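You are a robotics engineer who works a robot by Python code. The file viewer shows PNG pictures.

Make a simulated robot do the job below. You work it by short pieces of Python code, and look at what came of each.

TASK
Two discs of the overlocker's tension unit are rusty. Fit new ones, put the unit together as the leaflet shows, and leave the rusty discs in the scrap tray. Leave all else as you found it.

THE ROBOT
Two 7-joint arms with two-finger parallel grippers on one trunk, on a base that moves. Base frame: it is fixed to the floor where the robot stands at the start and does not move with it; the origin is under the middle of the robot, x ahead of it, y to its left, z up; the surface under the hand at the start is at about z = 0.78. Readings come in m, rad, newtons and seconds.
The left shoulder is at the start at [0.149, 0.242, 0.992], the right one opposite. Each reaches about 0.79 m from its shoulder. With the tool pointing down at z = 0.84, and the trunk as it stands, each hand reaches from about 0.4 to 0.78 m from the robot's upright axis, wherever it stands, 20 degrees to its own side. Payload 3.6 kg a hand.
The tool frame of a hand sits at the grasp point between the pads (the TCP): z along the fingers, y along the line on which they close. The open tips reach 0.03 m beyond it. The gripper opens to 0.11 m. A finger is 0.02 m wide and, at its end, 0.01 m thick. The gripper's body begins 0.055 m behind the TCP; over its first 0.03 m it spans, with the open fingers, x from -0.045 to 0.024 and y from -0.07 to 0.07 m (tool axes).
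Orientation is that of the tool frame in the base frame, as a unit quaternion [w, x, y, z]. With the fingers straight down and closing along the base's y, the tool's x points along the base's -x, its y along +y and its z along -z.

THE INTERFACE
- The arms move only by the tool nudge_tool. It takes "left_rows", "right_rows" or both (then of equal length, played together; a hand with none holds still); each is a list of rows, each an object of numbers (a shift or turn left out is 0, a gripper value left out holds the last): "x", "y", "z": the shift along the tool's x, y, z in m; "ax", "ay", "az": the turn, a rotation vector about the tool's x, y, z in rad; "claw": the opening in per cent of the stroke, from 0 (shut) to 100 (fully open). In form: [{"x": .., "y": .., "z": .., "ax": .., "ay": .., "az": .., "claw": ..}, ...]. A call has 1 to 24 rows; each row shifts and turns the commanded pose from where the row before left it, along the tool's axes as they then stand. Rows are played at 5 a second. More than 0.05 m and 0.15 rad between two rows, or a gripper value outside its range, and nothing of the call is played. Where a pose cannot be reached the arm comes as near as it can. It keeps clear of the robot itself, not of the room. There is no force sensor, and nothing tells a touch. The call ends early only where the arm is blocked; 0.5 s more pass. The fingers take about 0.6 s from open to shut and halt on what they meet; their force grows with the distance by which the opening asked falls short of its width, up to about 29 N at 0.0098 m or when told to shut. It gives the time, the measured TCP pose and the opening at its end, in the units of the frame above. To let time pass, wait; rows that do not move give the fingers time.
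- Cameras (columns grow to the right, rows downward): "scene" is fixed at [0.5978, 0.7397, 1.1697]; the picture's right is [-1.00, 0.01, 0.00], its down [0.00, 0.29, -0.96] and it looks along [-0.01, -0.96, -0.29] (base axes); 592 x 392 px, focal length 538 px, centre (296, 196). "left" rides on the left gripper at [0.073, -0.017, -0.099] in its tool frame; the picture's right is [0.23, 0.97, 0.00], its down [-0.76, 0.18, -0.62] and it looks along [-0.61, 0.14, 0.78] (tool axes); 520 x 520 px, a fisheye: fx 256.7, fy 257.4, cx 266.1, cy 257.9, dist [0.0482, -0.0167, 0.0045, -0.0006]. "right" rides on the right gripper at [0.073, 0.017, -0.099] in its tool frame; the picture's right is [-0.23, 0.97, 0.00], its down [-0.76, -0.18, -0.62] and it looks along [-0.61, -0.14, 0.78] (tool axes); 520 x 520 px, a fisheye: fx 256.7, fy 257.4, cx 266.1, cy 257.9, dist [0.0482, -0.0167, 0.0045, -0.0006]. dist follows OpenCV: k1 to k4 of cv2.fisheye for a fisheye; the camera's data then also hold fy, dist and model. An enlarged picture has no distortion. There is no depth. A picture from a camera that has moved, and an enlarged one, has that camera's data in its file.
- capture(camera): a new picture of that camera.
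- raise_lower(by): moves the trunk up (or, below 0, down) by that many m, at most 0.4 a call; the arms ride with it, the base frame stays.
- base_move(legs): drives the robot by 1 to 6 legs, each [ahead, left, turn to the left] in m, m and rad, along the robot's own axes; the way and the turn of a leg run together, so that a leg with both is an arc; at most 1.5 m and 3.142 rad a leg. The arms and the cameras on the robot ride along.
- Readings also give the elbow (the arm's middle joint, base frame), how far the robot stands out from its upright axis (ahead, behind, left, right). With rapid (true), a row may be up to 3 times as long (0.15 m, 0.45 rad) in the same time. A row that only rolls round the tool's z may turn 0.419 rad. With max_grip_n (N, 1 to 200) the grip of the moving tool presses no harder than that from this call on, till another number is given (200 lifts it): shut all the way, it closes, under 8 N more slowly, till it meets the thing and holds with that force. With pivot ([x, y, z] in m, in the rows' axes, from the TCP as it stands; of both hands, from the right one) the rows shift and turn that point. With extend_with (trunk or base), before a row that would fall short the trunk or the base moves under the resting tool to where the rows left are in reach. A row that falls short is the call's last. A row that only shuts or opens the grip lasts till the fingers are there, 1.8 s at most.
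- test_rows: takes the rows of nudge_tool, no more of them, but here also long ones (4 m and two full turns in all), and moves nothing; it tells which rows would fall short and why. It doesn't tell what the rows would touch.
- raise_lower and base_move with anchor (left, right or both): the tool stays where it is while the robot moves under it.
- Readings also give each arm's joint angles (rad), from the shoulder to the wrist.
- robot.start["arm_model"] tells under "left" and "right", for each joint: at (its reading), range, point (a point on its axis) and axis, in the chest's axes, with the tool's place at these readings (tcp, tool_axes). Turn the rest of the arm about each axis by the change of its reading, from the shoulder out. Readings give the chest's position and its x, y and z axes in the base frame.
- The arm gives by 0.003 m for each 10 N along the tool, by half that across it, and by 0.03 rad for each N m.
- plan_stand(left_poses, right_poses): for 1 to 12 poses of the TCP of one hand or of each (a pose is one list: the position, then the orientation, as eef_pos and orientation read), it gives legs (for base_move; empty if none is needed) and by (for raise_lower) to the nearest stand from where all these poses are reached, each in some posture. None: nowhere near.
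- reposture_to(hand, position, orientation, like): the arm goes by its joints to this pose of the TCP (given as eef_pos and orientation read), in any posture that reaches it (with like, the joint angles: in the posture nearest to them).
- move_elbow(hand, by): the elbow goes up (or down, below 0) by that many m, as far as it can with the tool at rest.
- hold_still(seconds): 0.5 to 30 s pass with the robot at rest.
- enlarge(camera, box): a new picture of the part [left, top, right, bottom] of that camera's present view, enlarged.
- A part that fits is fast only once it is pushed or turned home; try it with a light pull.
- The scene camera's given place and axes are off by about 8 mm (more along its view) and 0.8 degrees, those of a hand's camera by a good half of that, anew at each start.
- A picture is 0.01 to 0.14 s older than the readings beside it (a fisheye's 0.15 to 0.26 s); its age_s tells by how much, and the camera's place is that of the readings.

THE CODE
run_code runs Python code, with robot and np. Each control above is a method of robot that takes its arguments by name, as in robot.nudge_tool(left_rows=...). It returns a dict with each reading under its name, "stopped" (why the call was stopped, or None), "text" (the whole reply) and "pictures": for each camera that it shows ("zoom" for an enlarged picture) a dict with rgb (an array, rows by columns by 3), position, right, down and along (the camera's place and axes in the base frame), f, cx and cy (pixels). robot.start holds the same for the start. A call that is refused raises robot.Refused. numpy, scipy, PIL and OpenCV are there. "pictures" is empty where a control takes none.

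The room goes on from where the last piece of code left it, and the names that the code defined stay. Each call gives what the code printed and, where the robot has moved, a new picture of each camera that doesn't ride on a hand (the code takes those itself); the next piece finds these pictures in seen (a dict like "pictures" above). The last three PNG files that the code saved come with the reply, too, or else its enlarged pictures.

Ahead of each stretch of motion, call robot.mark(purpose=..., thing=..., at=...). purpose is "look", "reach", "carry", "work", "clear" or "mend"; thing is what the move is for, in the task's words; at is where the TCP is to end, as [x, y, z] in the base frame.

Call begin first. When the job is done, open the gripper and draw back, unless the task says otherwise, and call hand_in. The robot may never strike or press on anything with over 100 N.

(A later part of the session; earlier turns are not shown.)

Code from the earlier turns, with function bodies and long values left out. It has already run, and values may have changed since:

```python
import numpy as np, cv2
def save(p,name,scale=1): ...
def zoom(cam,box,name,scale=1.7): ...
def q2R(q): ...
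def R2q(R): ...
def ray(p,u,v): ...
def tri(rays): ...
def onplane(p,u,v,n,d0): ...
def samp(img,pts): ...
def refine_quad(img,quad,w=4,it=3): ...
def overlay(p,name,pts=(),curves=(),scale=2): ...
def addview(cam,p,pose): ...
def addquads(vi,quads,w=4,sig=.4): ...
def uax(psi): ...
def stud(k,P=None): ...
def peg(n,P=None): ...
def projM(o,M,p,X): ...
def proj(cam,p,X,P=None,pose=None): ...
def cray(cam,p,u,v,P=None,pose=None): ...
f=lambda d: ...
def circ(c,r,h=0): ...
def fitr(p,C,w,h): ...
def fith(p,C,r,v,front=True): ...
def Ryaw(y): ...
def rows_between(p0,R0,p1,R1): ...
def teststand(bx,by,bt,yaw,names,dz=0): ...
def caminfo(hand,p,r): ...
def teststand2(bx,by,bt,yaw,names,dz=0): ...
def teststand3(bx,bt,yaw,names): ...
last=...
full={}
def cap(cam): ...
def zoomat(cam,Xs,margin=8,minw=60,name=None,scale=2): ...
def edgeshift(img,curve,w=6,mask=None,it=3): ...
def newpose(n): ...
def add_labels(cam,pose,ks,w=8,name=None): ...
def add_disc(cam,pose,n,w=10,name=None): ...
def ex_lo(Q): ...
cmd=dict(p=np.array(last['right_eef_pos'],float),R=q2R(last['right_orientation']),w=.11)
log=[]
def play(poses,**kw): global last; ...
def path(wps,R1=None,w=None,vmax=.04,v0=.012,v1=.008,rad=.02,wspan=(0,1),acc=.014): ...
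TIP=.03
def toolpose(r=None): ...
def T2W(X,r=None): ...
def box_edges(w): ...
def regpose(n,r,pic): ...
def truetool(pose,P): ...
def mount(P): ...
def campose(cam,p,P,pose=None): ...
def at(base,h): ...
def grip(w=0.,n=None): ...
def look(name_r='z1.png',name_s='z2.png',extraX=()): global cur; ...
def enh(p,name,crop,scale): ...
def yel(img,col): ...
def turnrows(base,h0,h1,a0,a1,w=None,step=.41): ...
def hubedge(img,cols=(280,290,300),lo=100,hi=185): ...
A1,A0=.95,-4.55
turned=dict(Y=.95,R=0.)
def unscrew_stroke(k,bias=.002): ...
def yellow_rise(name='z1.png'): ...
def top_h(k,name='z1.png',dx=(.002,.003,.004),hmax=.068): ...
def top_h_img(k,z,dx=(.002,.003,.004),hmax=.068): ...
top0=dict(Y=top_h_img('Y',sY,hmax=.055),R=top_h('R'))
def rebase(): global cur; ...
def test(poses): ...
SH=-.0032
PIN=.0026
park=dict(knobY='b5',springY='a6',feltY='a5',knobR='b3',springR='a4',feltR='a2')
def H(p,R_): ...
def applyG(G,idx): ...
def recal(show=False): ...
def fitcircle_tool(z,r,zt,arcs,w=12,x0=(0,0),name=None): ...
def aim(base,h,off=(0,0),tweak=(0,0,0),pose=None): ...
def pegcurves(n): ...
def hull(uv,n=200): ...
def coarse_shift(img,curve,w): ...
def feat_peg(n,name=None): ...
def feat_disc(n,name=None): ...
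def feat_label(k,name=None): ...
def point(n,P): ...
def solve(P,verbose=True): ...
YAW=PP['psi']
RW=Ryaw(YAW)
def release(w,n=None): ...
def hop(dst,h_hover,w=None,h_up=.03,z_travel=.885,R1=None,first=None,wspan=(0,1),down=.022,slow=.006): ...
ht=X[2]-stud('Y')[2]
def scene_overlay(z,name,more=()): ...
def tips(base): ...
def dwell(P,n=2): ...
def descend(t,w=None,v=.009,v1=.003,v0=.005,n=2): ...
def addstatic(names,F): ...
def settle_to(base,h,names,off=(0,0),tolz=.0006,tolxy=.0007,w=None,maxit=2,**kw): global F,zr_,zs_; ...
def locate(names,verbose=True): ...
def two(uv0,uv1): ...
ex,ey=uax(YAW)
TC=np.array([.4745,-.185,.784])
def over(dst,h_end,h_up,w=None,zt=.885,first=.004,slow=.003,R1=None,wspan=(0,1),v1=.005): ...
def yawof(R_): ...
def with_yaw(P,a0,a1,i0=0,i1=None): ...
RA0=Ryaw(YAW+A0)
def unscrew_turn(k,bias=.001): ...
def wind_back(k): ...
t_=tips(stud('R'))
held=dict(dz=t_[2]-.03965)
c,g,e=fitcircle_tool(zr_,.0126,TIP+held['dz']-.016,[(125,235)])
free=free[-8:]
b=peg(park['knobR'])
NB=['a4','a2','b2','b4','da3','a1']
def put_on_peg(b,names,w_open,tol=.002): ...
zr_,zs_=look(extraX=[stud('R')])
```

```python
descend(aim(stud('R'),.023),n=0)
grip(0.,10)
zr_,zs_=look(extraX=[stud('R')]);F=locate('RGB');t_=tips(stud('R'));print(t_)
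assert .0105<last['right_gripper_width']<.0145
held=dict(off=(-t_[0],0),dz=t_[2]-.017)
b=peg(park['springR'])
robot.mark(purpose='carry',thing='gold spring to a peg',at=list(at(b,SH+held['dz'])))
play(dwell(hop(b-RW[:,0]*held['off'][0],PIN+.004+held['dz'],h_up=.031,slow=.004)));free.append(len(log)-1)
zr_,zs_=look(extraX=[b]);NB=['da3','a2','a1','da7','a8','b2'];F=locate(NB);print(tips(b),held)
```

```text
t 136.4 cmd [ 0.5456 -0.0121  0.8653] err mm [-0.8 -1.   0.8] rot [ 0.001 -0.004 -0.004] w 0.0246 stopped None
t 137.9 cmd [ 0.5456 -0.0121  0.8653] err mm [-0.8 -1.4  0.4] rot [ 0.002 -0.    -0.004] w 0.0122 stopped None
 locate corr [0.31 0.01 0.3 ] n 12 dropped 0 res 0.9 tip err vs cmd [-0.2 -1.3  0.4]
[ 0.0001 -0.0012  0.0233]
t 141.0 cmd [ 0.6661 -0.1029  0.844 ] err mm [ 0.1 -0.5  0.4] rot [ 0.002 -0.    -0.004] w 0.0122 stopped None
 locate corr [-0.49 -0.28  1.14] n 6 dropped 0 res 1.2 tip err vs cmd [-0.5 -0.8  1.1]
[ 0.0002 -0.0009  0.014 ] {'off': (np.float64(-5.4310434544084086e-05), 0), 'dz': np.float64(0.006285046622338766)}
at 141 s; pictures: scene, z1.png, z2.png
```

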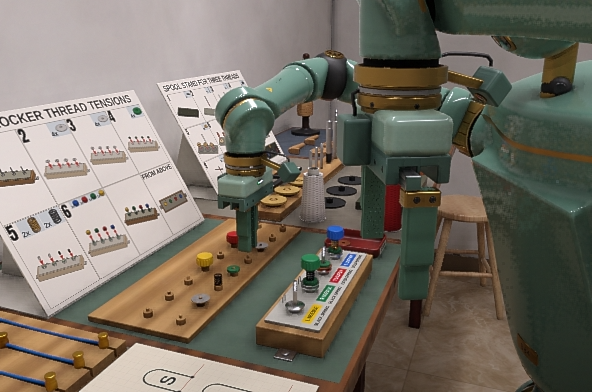

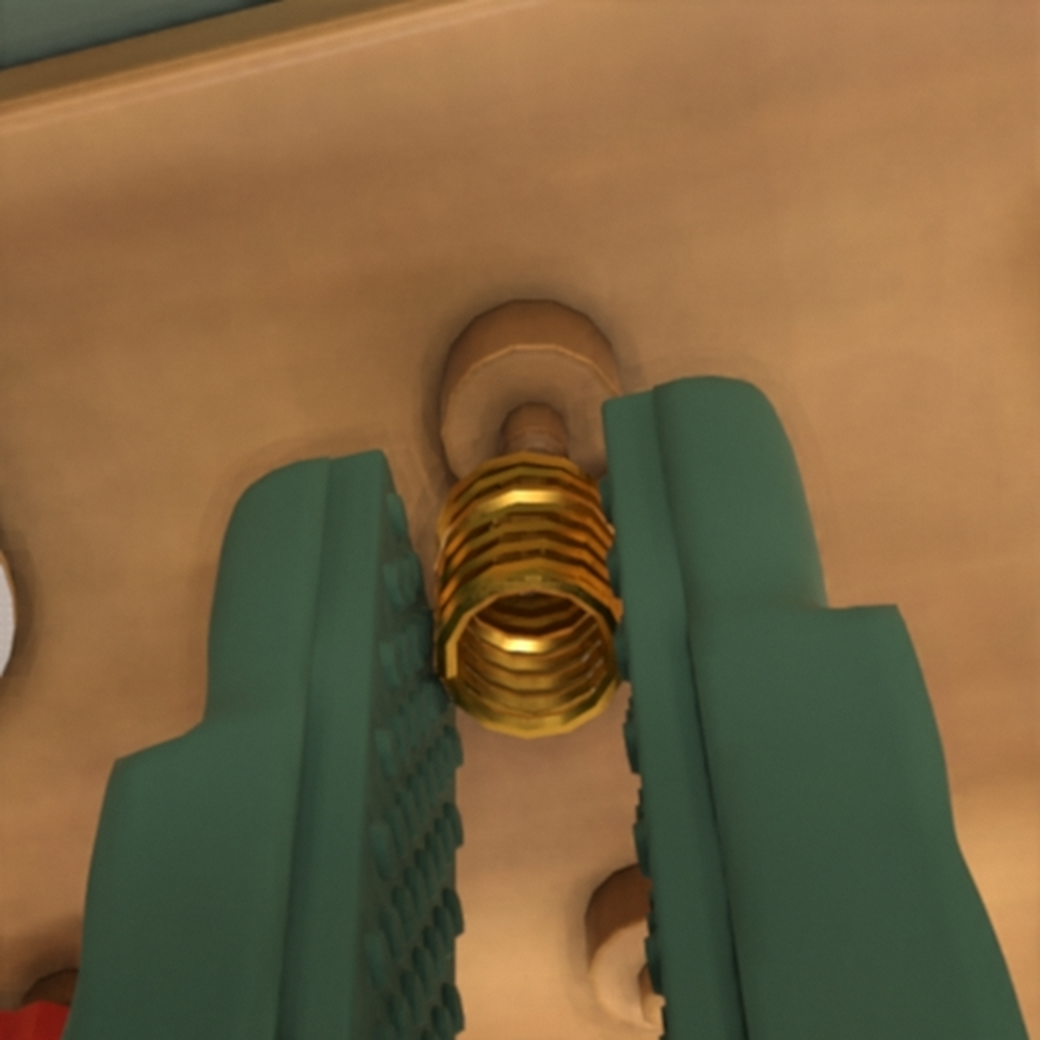

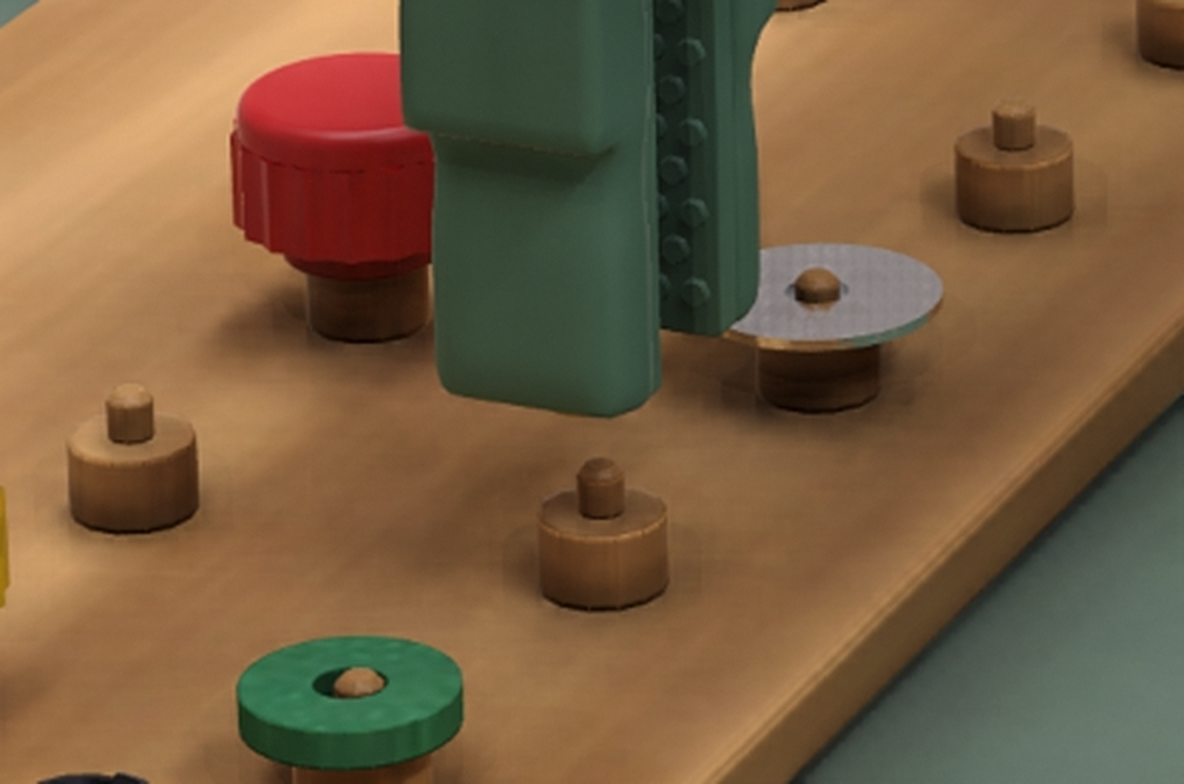

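```python
print(fitcircle_tool(zr_,.006,TIP+held['dz']-.0155,[(125,235)],w=14),fitcircle_tool(zr_,.006,TIP+held['dz']-.0005,[(-50,50)],w=14))
held['off']=(-.0009,0)
settle_to(b,SH+held['dz']-.0006,NB,held['off'],maxit=1)
```

```text
(array([-0.0041, -0.0006,  0.0208]), np.float64(-2.14), np.float64(0.56)) (array([0.001 , 0.0006, 0.0358]), np.float64(0.88), np.float64(0.63))
t 142.1 cmd [ 0.6657 -0.1018  0.8325] err mm [-0.2 -1.9  0.6] rot [ 0.002 -0.    -0.004] w 0.0122 stopped None
 locate corr [-0.78  1.28  0.45] n 6 dropped 0 res 1.9 tip err vs cmd [-1.  -0.1  1. ]
 off by [ 0.77  0.47 -0.16]
at 142 s; pictures: scene, z1.png, z2.png
```

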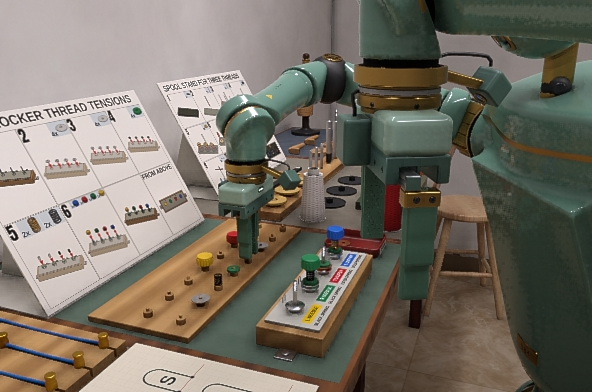

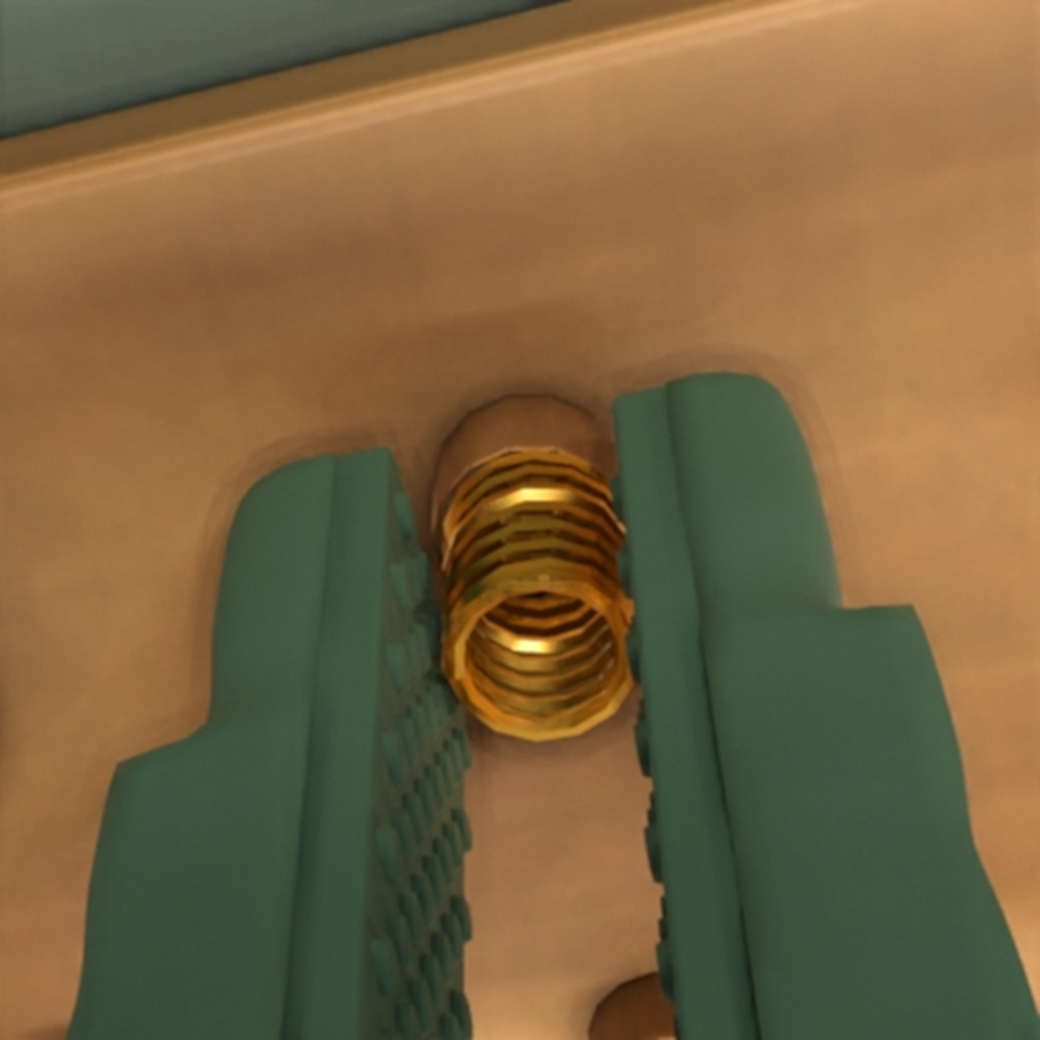

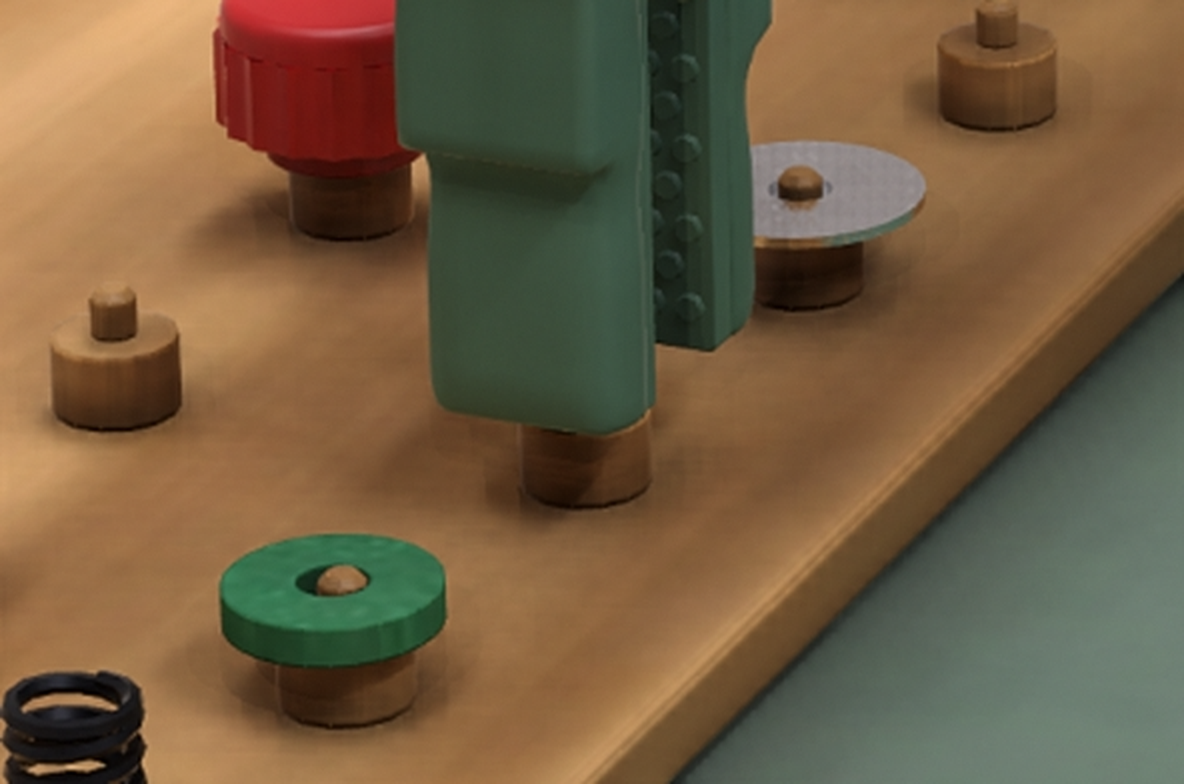

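```python
release(.024)
robot.mark(purpose='reach',thing='felt washer on the red stud',at=list(at(stud('R'),.015)))
play(dwell(hop(stud('R'),.023,.031,h_up=.016,down=.045)));free.append(len(log)-1)
zr_,zs_=look(extraX=[stud('R')]);F=locate('RGB');print(tips(stud('R')))
ok=settle_to(stud('R'),.0151,'RGB',tolz=.0006,tolxy=.001)
if ok:
    grip(0.,10)
    zr_,zs_=look(extraX=[stud('R')]);F=locate('RGB');print(tips(stud('R')))
_=zoomat('scene',[peg('a4')+[0,0,.02],peg('a4')-[0,0,.012]],name='z3.png')
```

```text
t 142.7 cmd [ 0.6657 -0.1018  0.8325] err mm [-0.6 -0.3  1.4] rot [ 0.002 -0.    -0.004] w 0.0245 stopped None
t 145.4 cmd [ 0.5459 -0.0123  0.8655] err mm [-0.1  0.2  0.7] rot [-0.006  0.001  0.004] w 0.0305 stopped None
 locate corr [-0.05 -0.69 -0.78] n 12 dropped 0 res 0.6 tip err vs cmd [-0.1 -0.7 -0.3]
[-0.0001 -0.0007  0.0227]
t 146.3 cmd [ 0.546  -0.0115  0.8578] err mm [ 0.9 -1.2  0.1] rot [-0.006  0.001  0.004] w 0.0305 stopped None
 locate corr [ 0.01 -0.07 -0.21] n 12 dropped 0 res 0.6 tip err vs cmd [ 0.6 -1.5 -0.3]
 off by [-0.93 -0.43  0.01]
t 147.8 cmd [ 0.546  -0.0115  0.8578] err mm [ 0.9 -1.   0.5] rot [-0.002  0.002  0.006] w 0.0201 stopped None
 locate corr [-0.16  0.43  0.29] n 12 dropped 0 res 0.8 tip err vs cmd [ 0.7 -0.5  0.5]
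[-0.0007  0.0005  0.0159]
at 148 s; pictures: scene, z1.png, z2.png, z3.png
```

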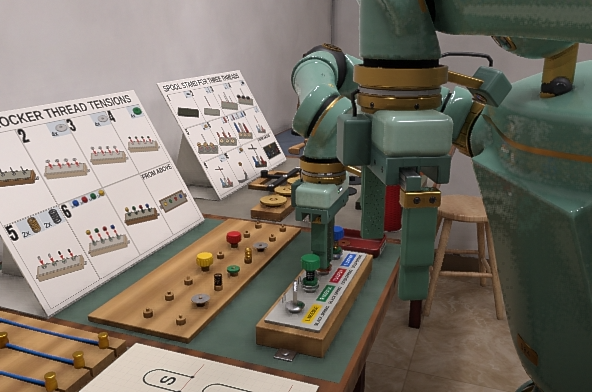

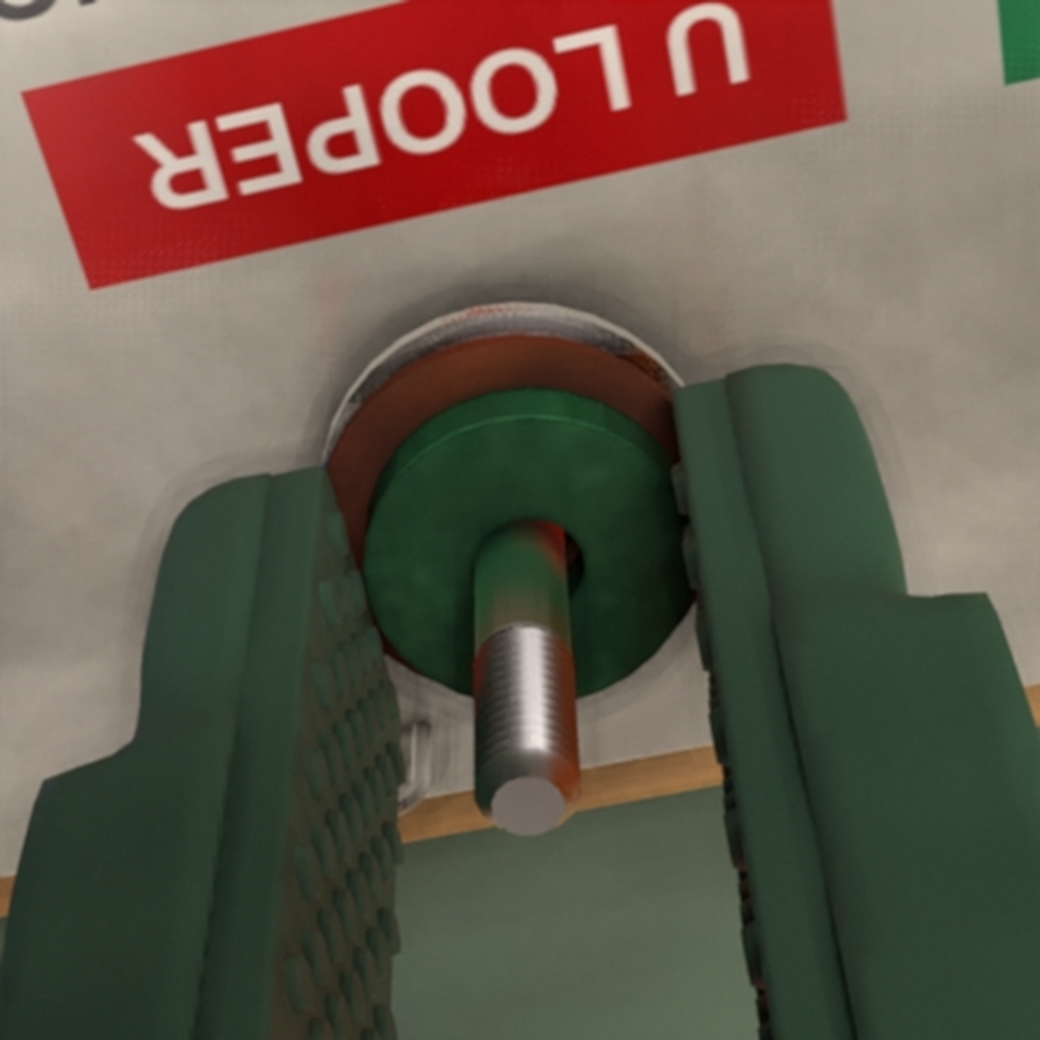

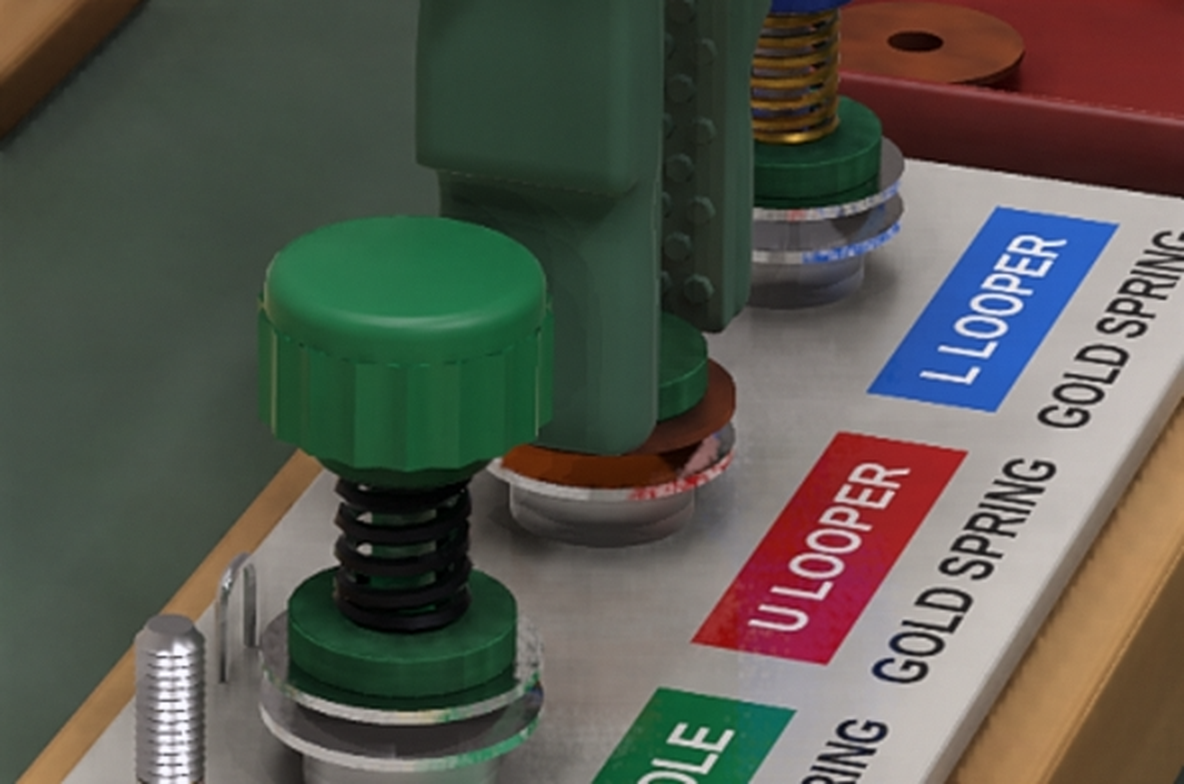

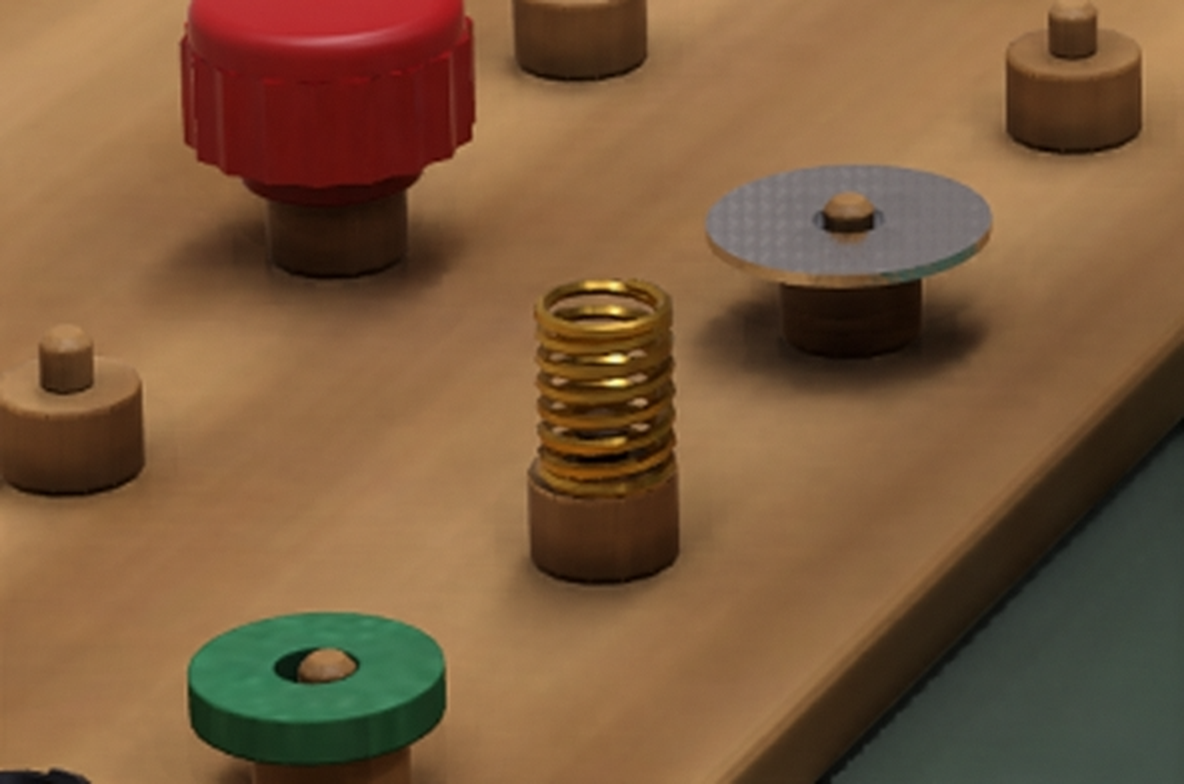

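```python
held=dict(dz=.0024,off=(.0006,0))
b=peg(park['feltR'])
robot.mark(purpose='carry',thing='felt washer to a peg',at=list(at(b,SH+held['dz'])))
play(dwell(hop(b-RW[:,0]*held['off'][0],PIN+.004+held['dz'],h_up=.034,first=.004,slow=.003)));free.append(len(log)-1)
zr_,zs_=look(extraX=[b]);NB=['da3','a1','b1','da7','a8','b4'];F=locate(NB);print(tips(b),held)
c,g,e=fitcircle_tool(zr_,.0105,TIP+held['dz']-.004,[(125,235)],w=12,name='z3.png');print(c,g,e)
```

```text
t 151.3 cmd [ 0.6289 -0.2001  0.8401] err mm [0.1 0.1 1.8] rot [-0.001 -0.006  0.006] w 0.0201 stopped None
no da7 523 is not a number from 0 to 520
no a8 542 is not a number from 0 to 520
 locate corr [0.59 0.26 0.42] n 4 dropped 0 res 0.8 tip err vs cmd [0.8 0.4 2. ]
[-0.0012  0.0007  0.011 ] {'dz': 0.0024, 'off': (0.0006, 0)}
[0.0005 0.0001 0.0284] -0.01 0.2
at 151 s; pictures: scene, z1.png, z2.png, z3.png
```

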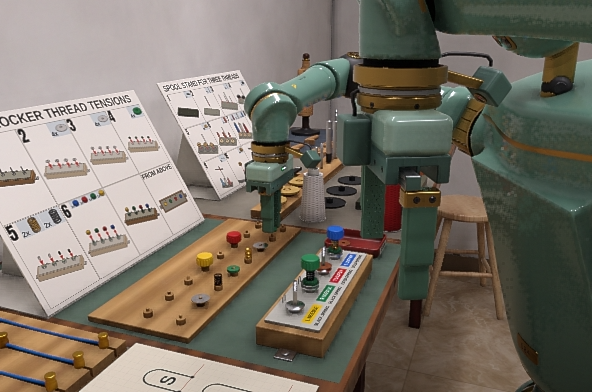

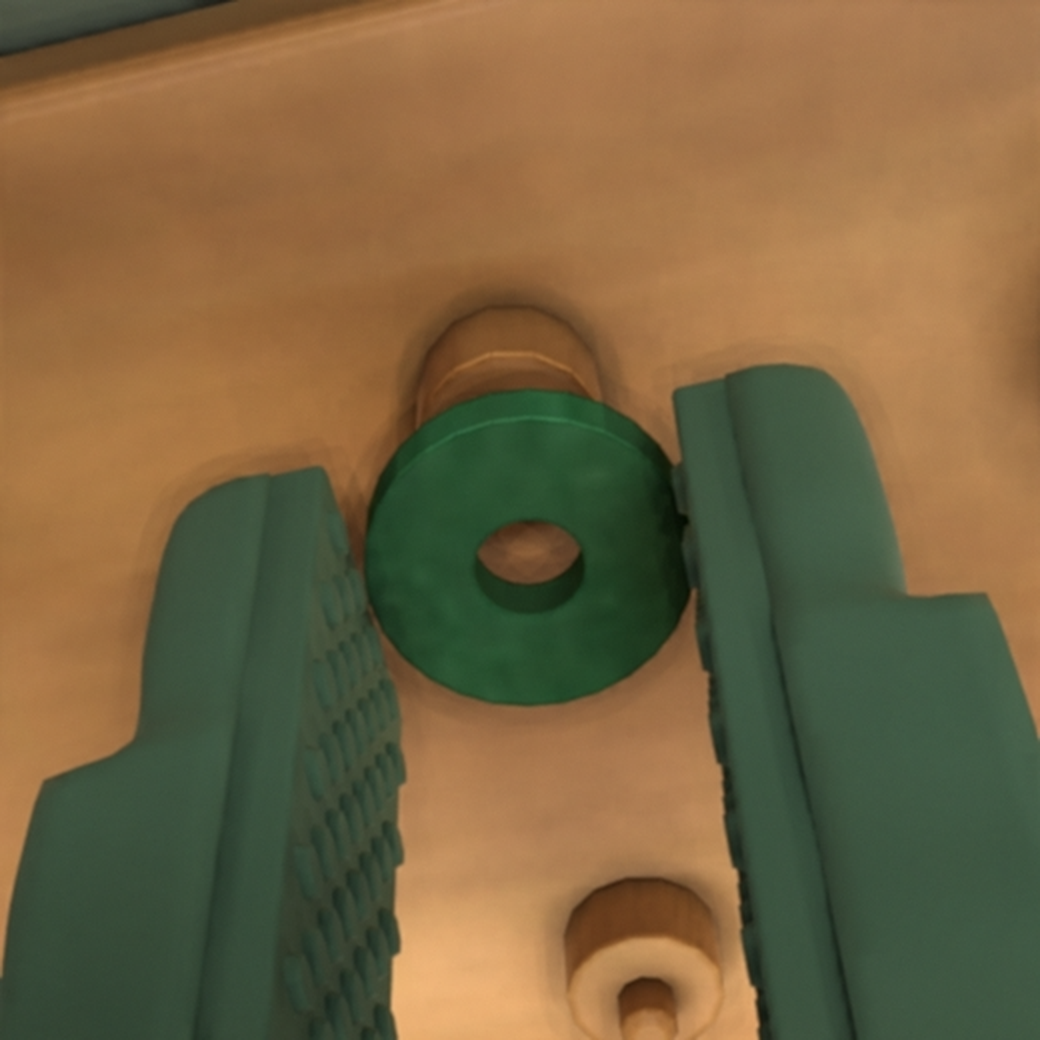

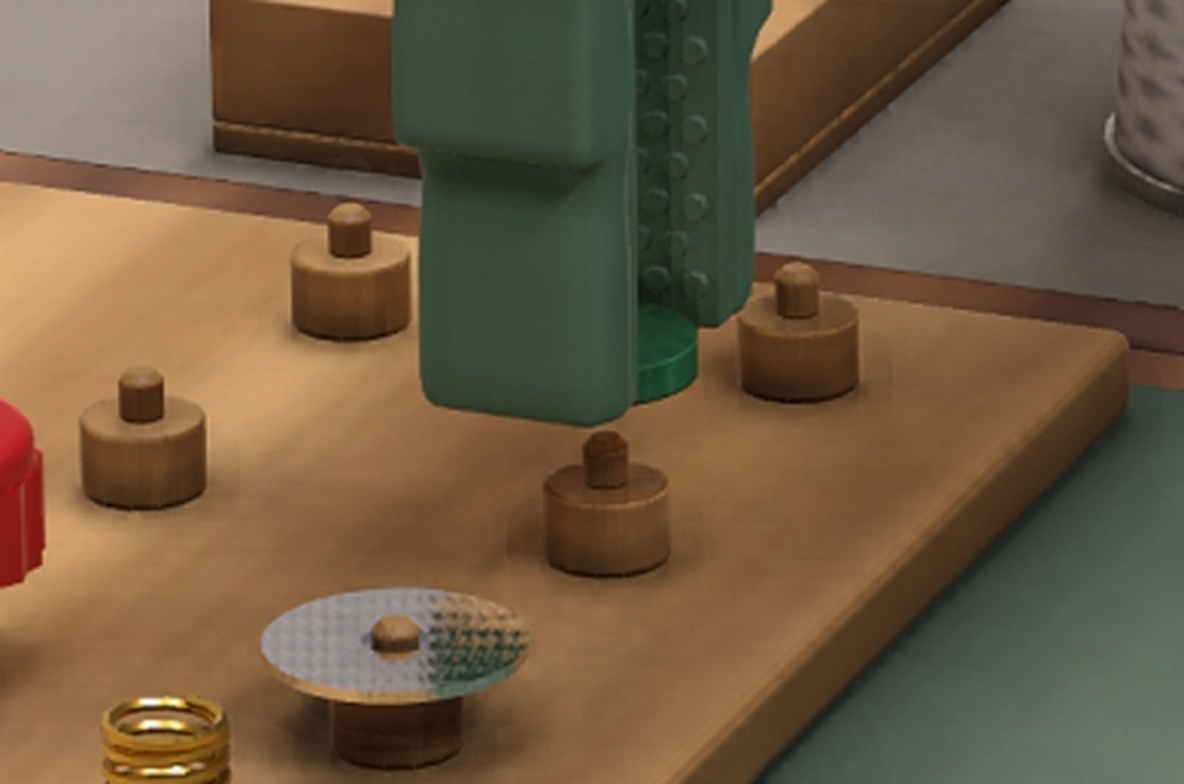

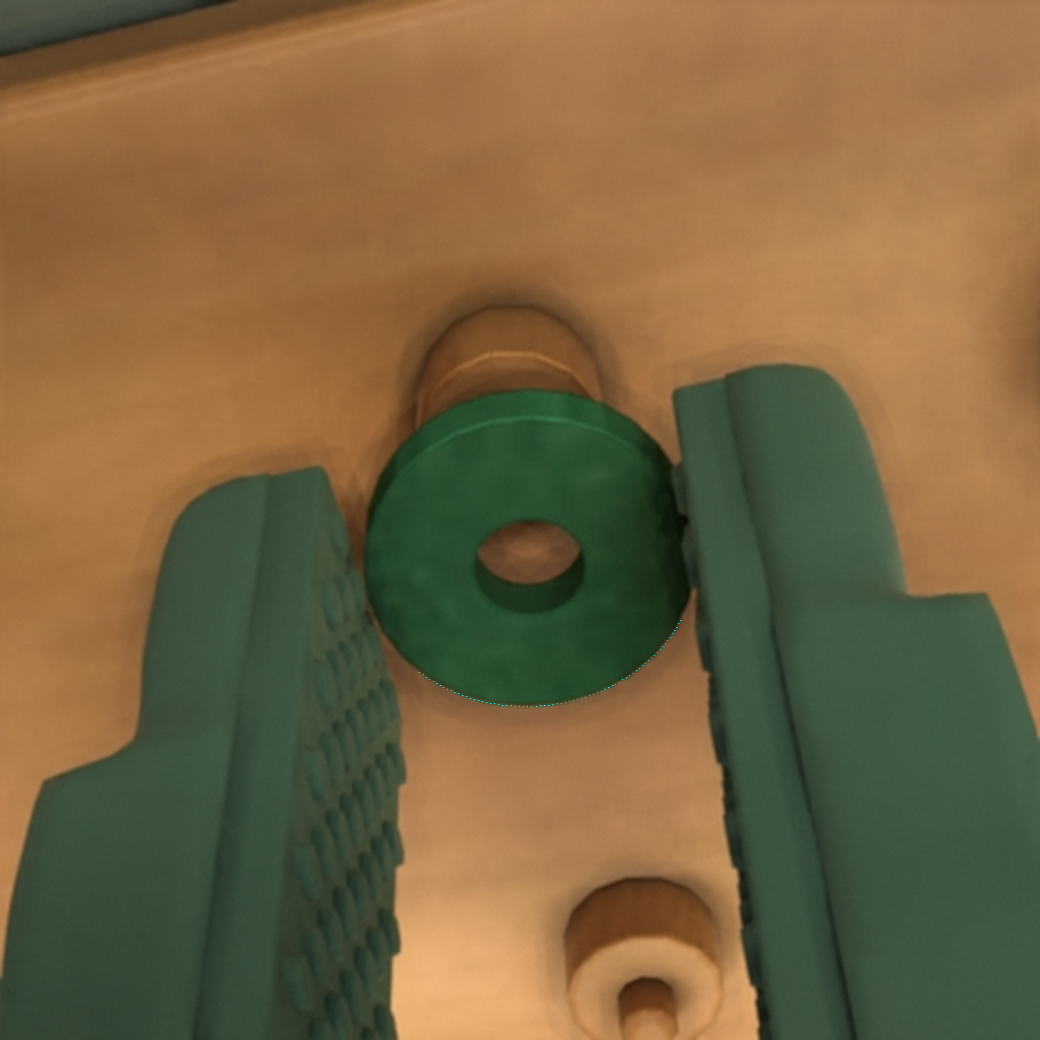

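```python
NB=['da3','a1','b1','b4'];held['off']=(.0005,0)
held['dz']+=.0005
put_on_peg(b,NB,.030)
robot.mark(purpose='reach',thing='rusty disc on the red stud',at=list(at(stud('R'),.0109)))
play(dwell(hop(stud('R'),.019,.034,h_up=.012,down=.05)));free.append(len(log)-1)
zr_,zs_=look(extraX=[stud('R')]);F=locate('RGB');print(tips(stud('R')))
ok=settle_to(stud('R'),.0108,'RGB',tolz=.001,tolxy=.001)
if ok:
    grip(0.,10)
    zr_,zs_=look(extraX=[stud('R')]);F=locate('RGB');print(tips(stud('R')))
_=zoomat('scene',[peg('a2')+[0,0,.02],peg('a2')-[0,0,.012]],name='z3.png')
```

```text
t 152.4 cmd [ 0.6281 -0.2004  0.8285] err mm [-0.2 -0.9  1.3] rot [-0.001 -0.006  0.006] w 0.0201 stopped None
 locate corr [0.22 0.15 0.52] n 3 dropped 1 res 0.4 tip err vs cmd [ 0.4 -0.9  1.7]
 off by [-0.14 -1.3  -0.35]
recal [-1.6 -0.   0.1  0.2 -0.   0.2]
t 153.0 cmd [ 0.6283 -0.2005  0.829 ] err mm [-0.9 -0.9  1.1] rot [-0.001 -0.006  0.006] w 0.0305 stopped None
t 155.9 cmd [ 0.5459 -0.0123  0.8615] err mm [-0.1 -0.6  1.1] rot [-0.    -0.002 -0.   ] w 0.0335 stopped None
 locate corr [-0.27  0.25  0.03] n 12 dropped 0 res 0.5 tip err vs cmd [-0.2 -0.4  1. ]
[ 0.     -0.0004  0.02  ]
t 157.0 cmd [ 0.5461 -0.0119  0.8523] err mm [ 0.3 -1.3  1.2] rot [-0.    -0.002 -0.   ] w 0.0335 stopped None
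 locate corr [-0.95  0.33 -0.28] n 12 dropped 0 res 0.6 tip err vs cmd [-0.7 -1.2  0.7]
 off by [ 0.22 -0.97 -0.27]
t 158.1 cmd [ 0.5461 -0.0119  0.8523] err mm [-0.2 -1.7  1.6] rot [ 0.  0. -0.] w 0.0256 stopped None
 locate corr [-0.05  0.78 -0.73] n 12 dropped 0 res 0.8 tip err vs cmd [-0.2 -0.8  0.6]
[-0.0002 -0.0004  0.0104]
at 158 s; pictures: scene, z1.png, z2.png, z3.png
```

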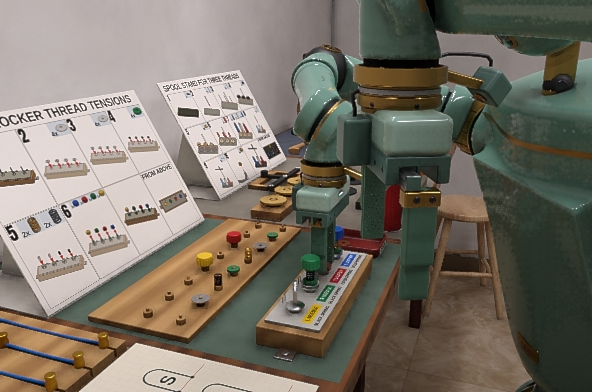

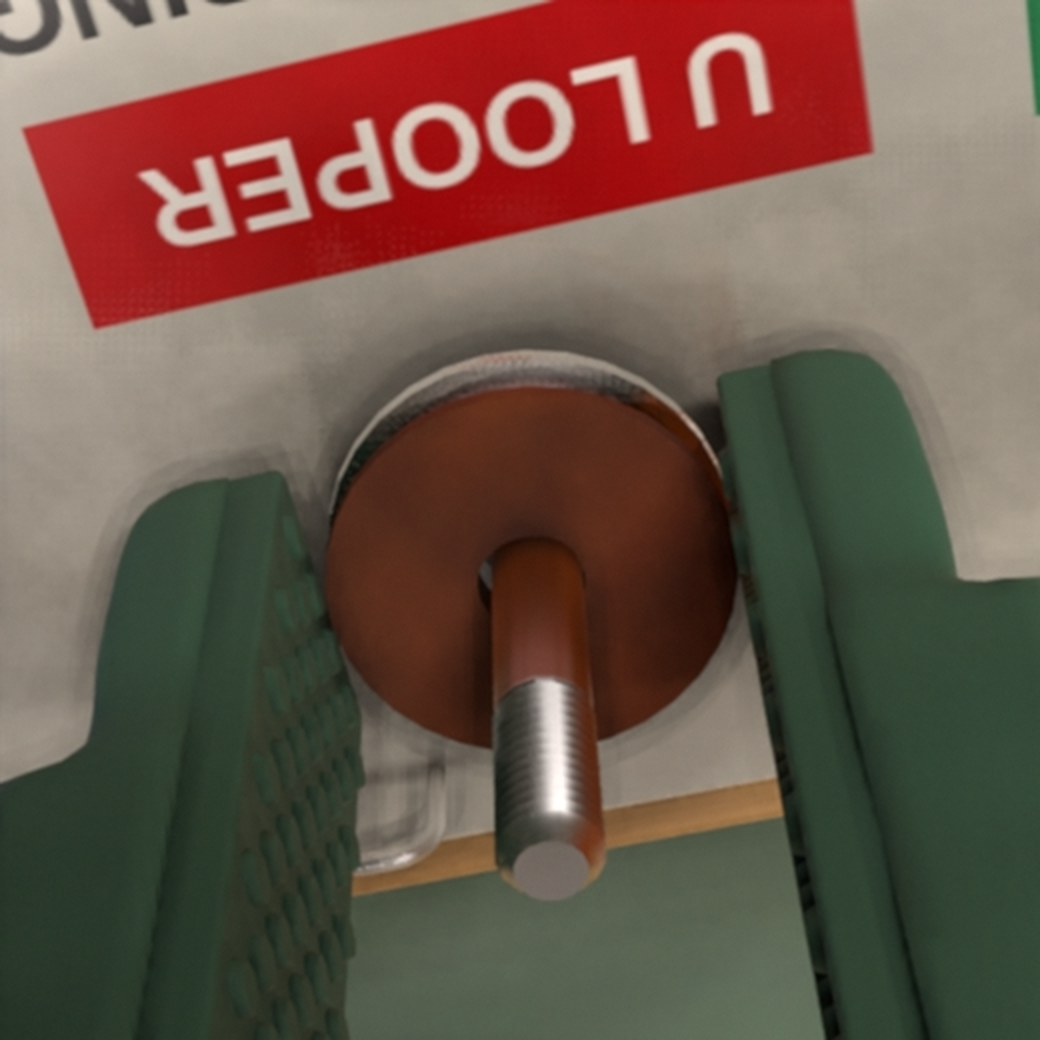

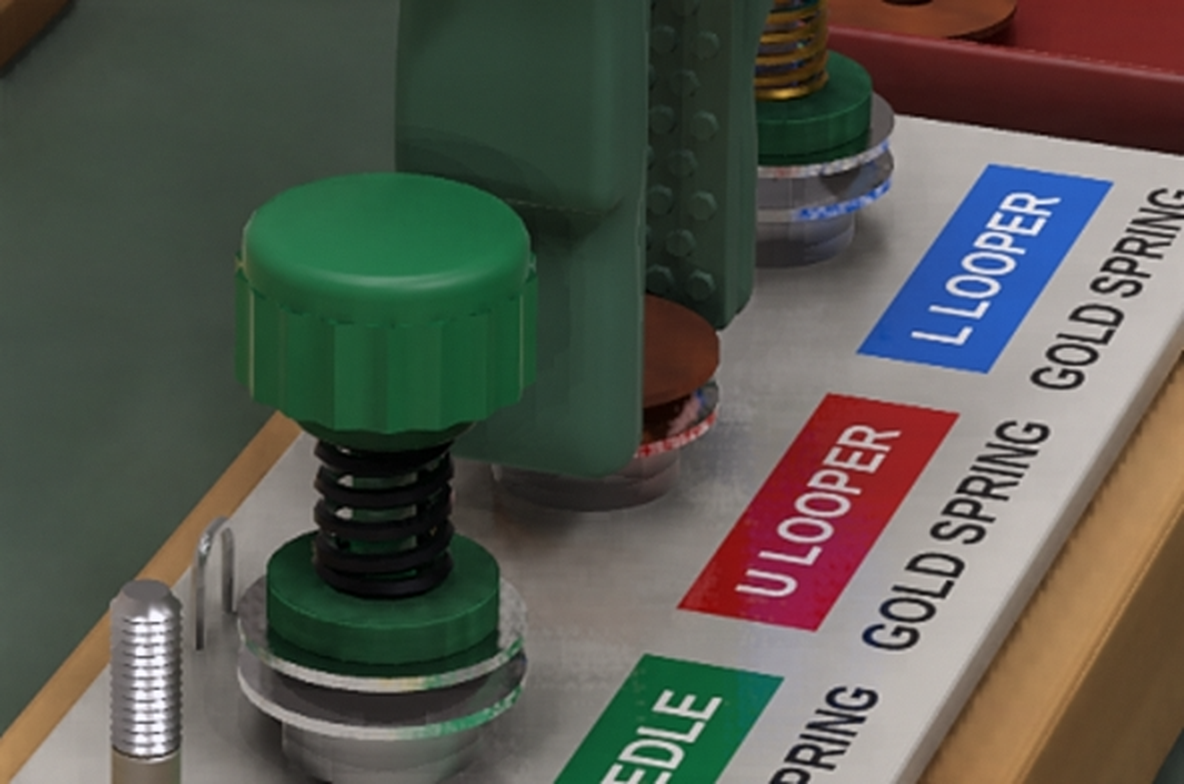

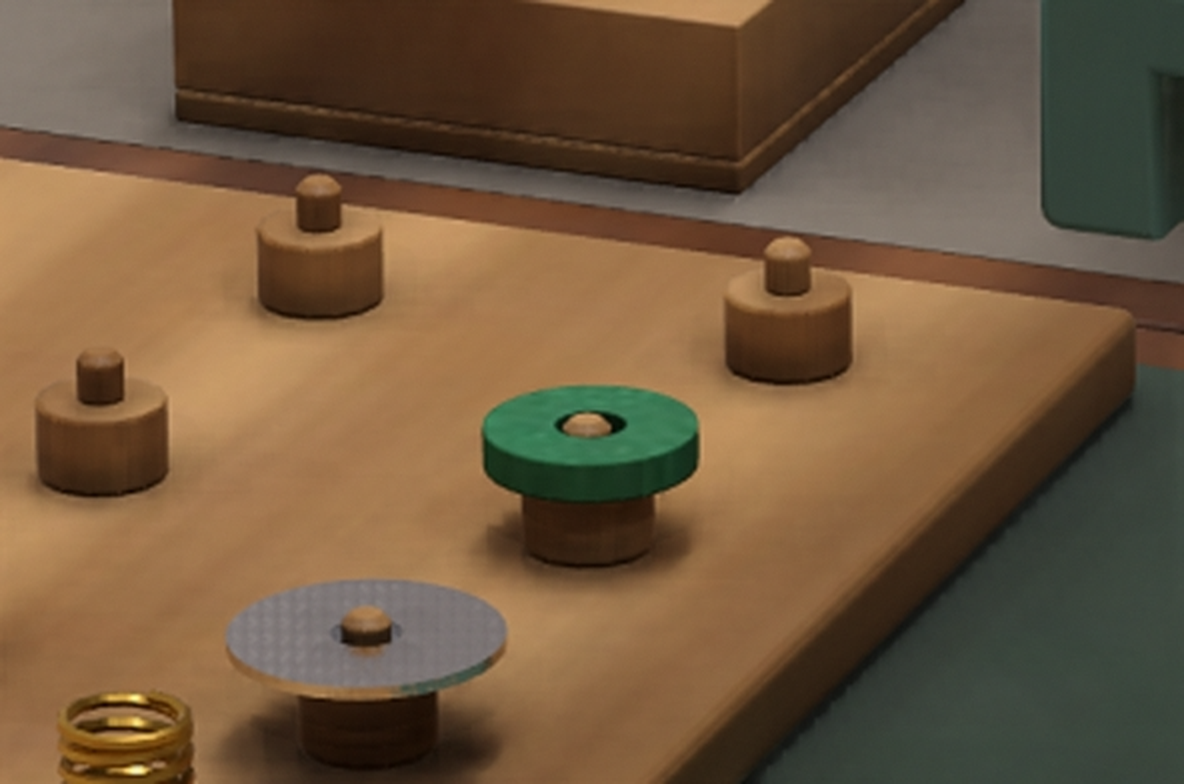

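```python
for e_ in (.0,.002,.004,.006):
    s1_=TC+e_*ex+.007*ey;t=test([(at(stud('R'),.075),RW),(at(s1_,.1),RW),(at(s1_,.0045),RW)]);print(e_,t[:60])
    if t.startswith('every'): break
robot.mark(purpose='carry',thing='rusty disc to the scrap tray',at=list(at(s1_,.0045)))
play(over(s1_+[0,.0015,0],.0045,.038,v1=.003))
zr_,zs_=look();save(full['right'],'z1.png',2)
_=zoomat('scene',[stud('R')+[0,0,.05],stud('R')],name='z3.png')
```

```text
0.0 every row is in reach
t 161.8 cmd [ 0.477  -0.177   0.8171] err mm [ 0.8 -1.1  0.3] rot [-0.001  0.004 -0.   ] w 0.0256 stopped None
at 162 s; pictures: scene, z2.png, z1.png, z3.png
```

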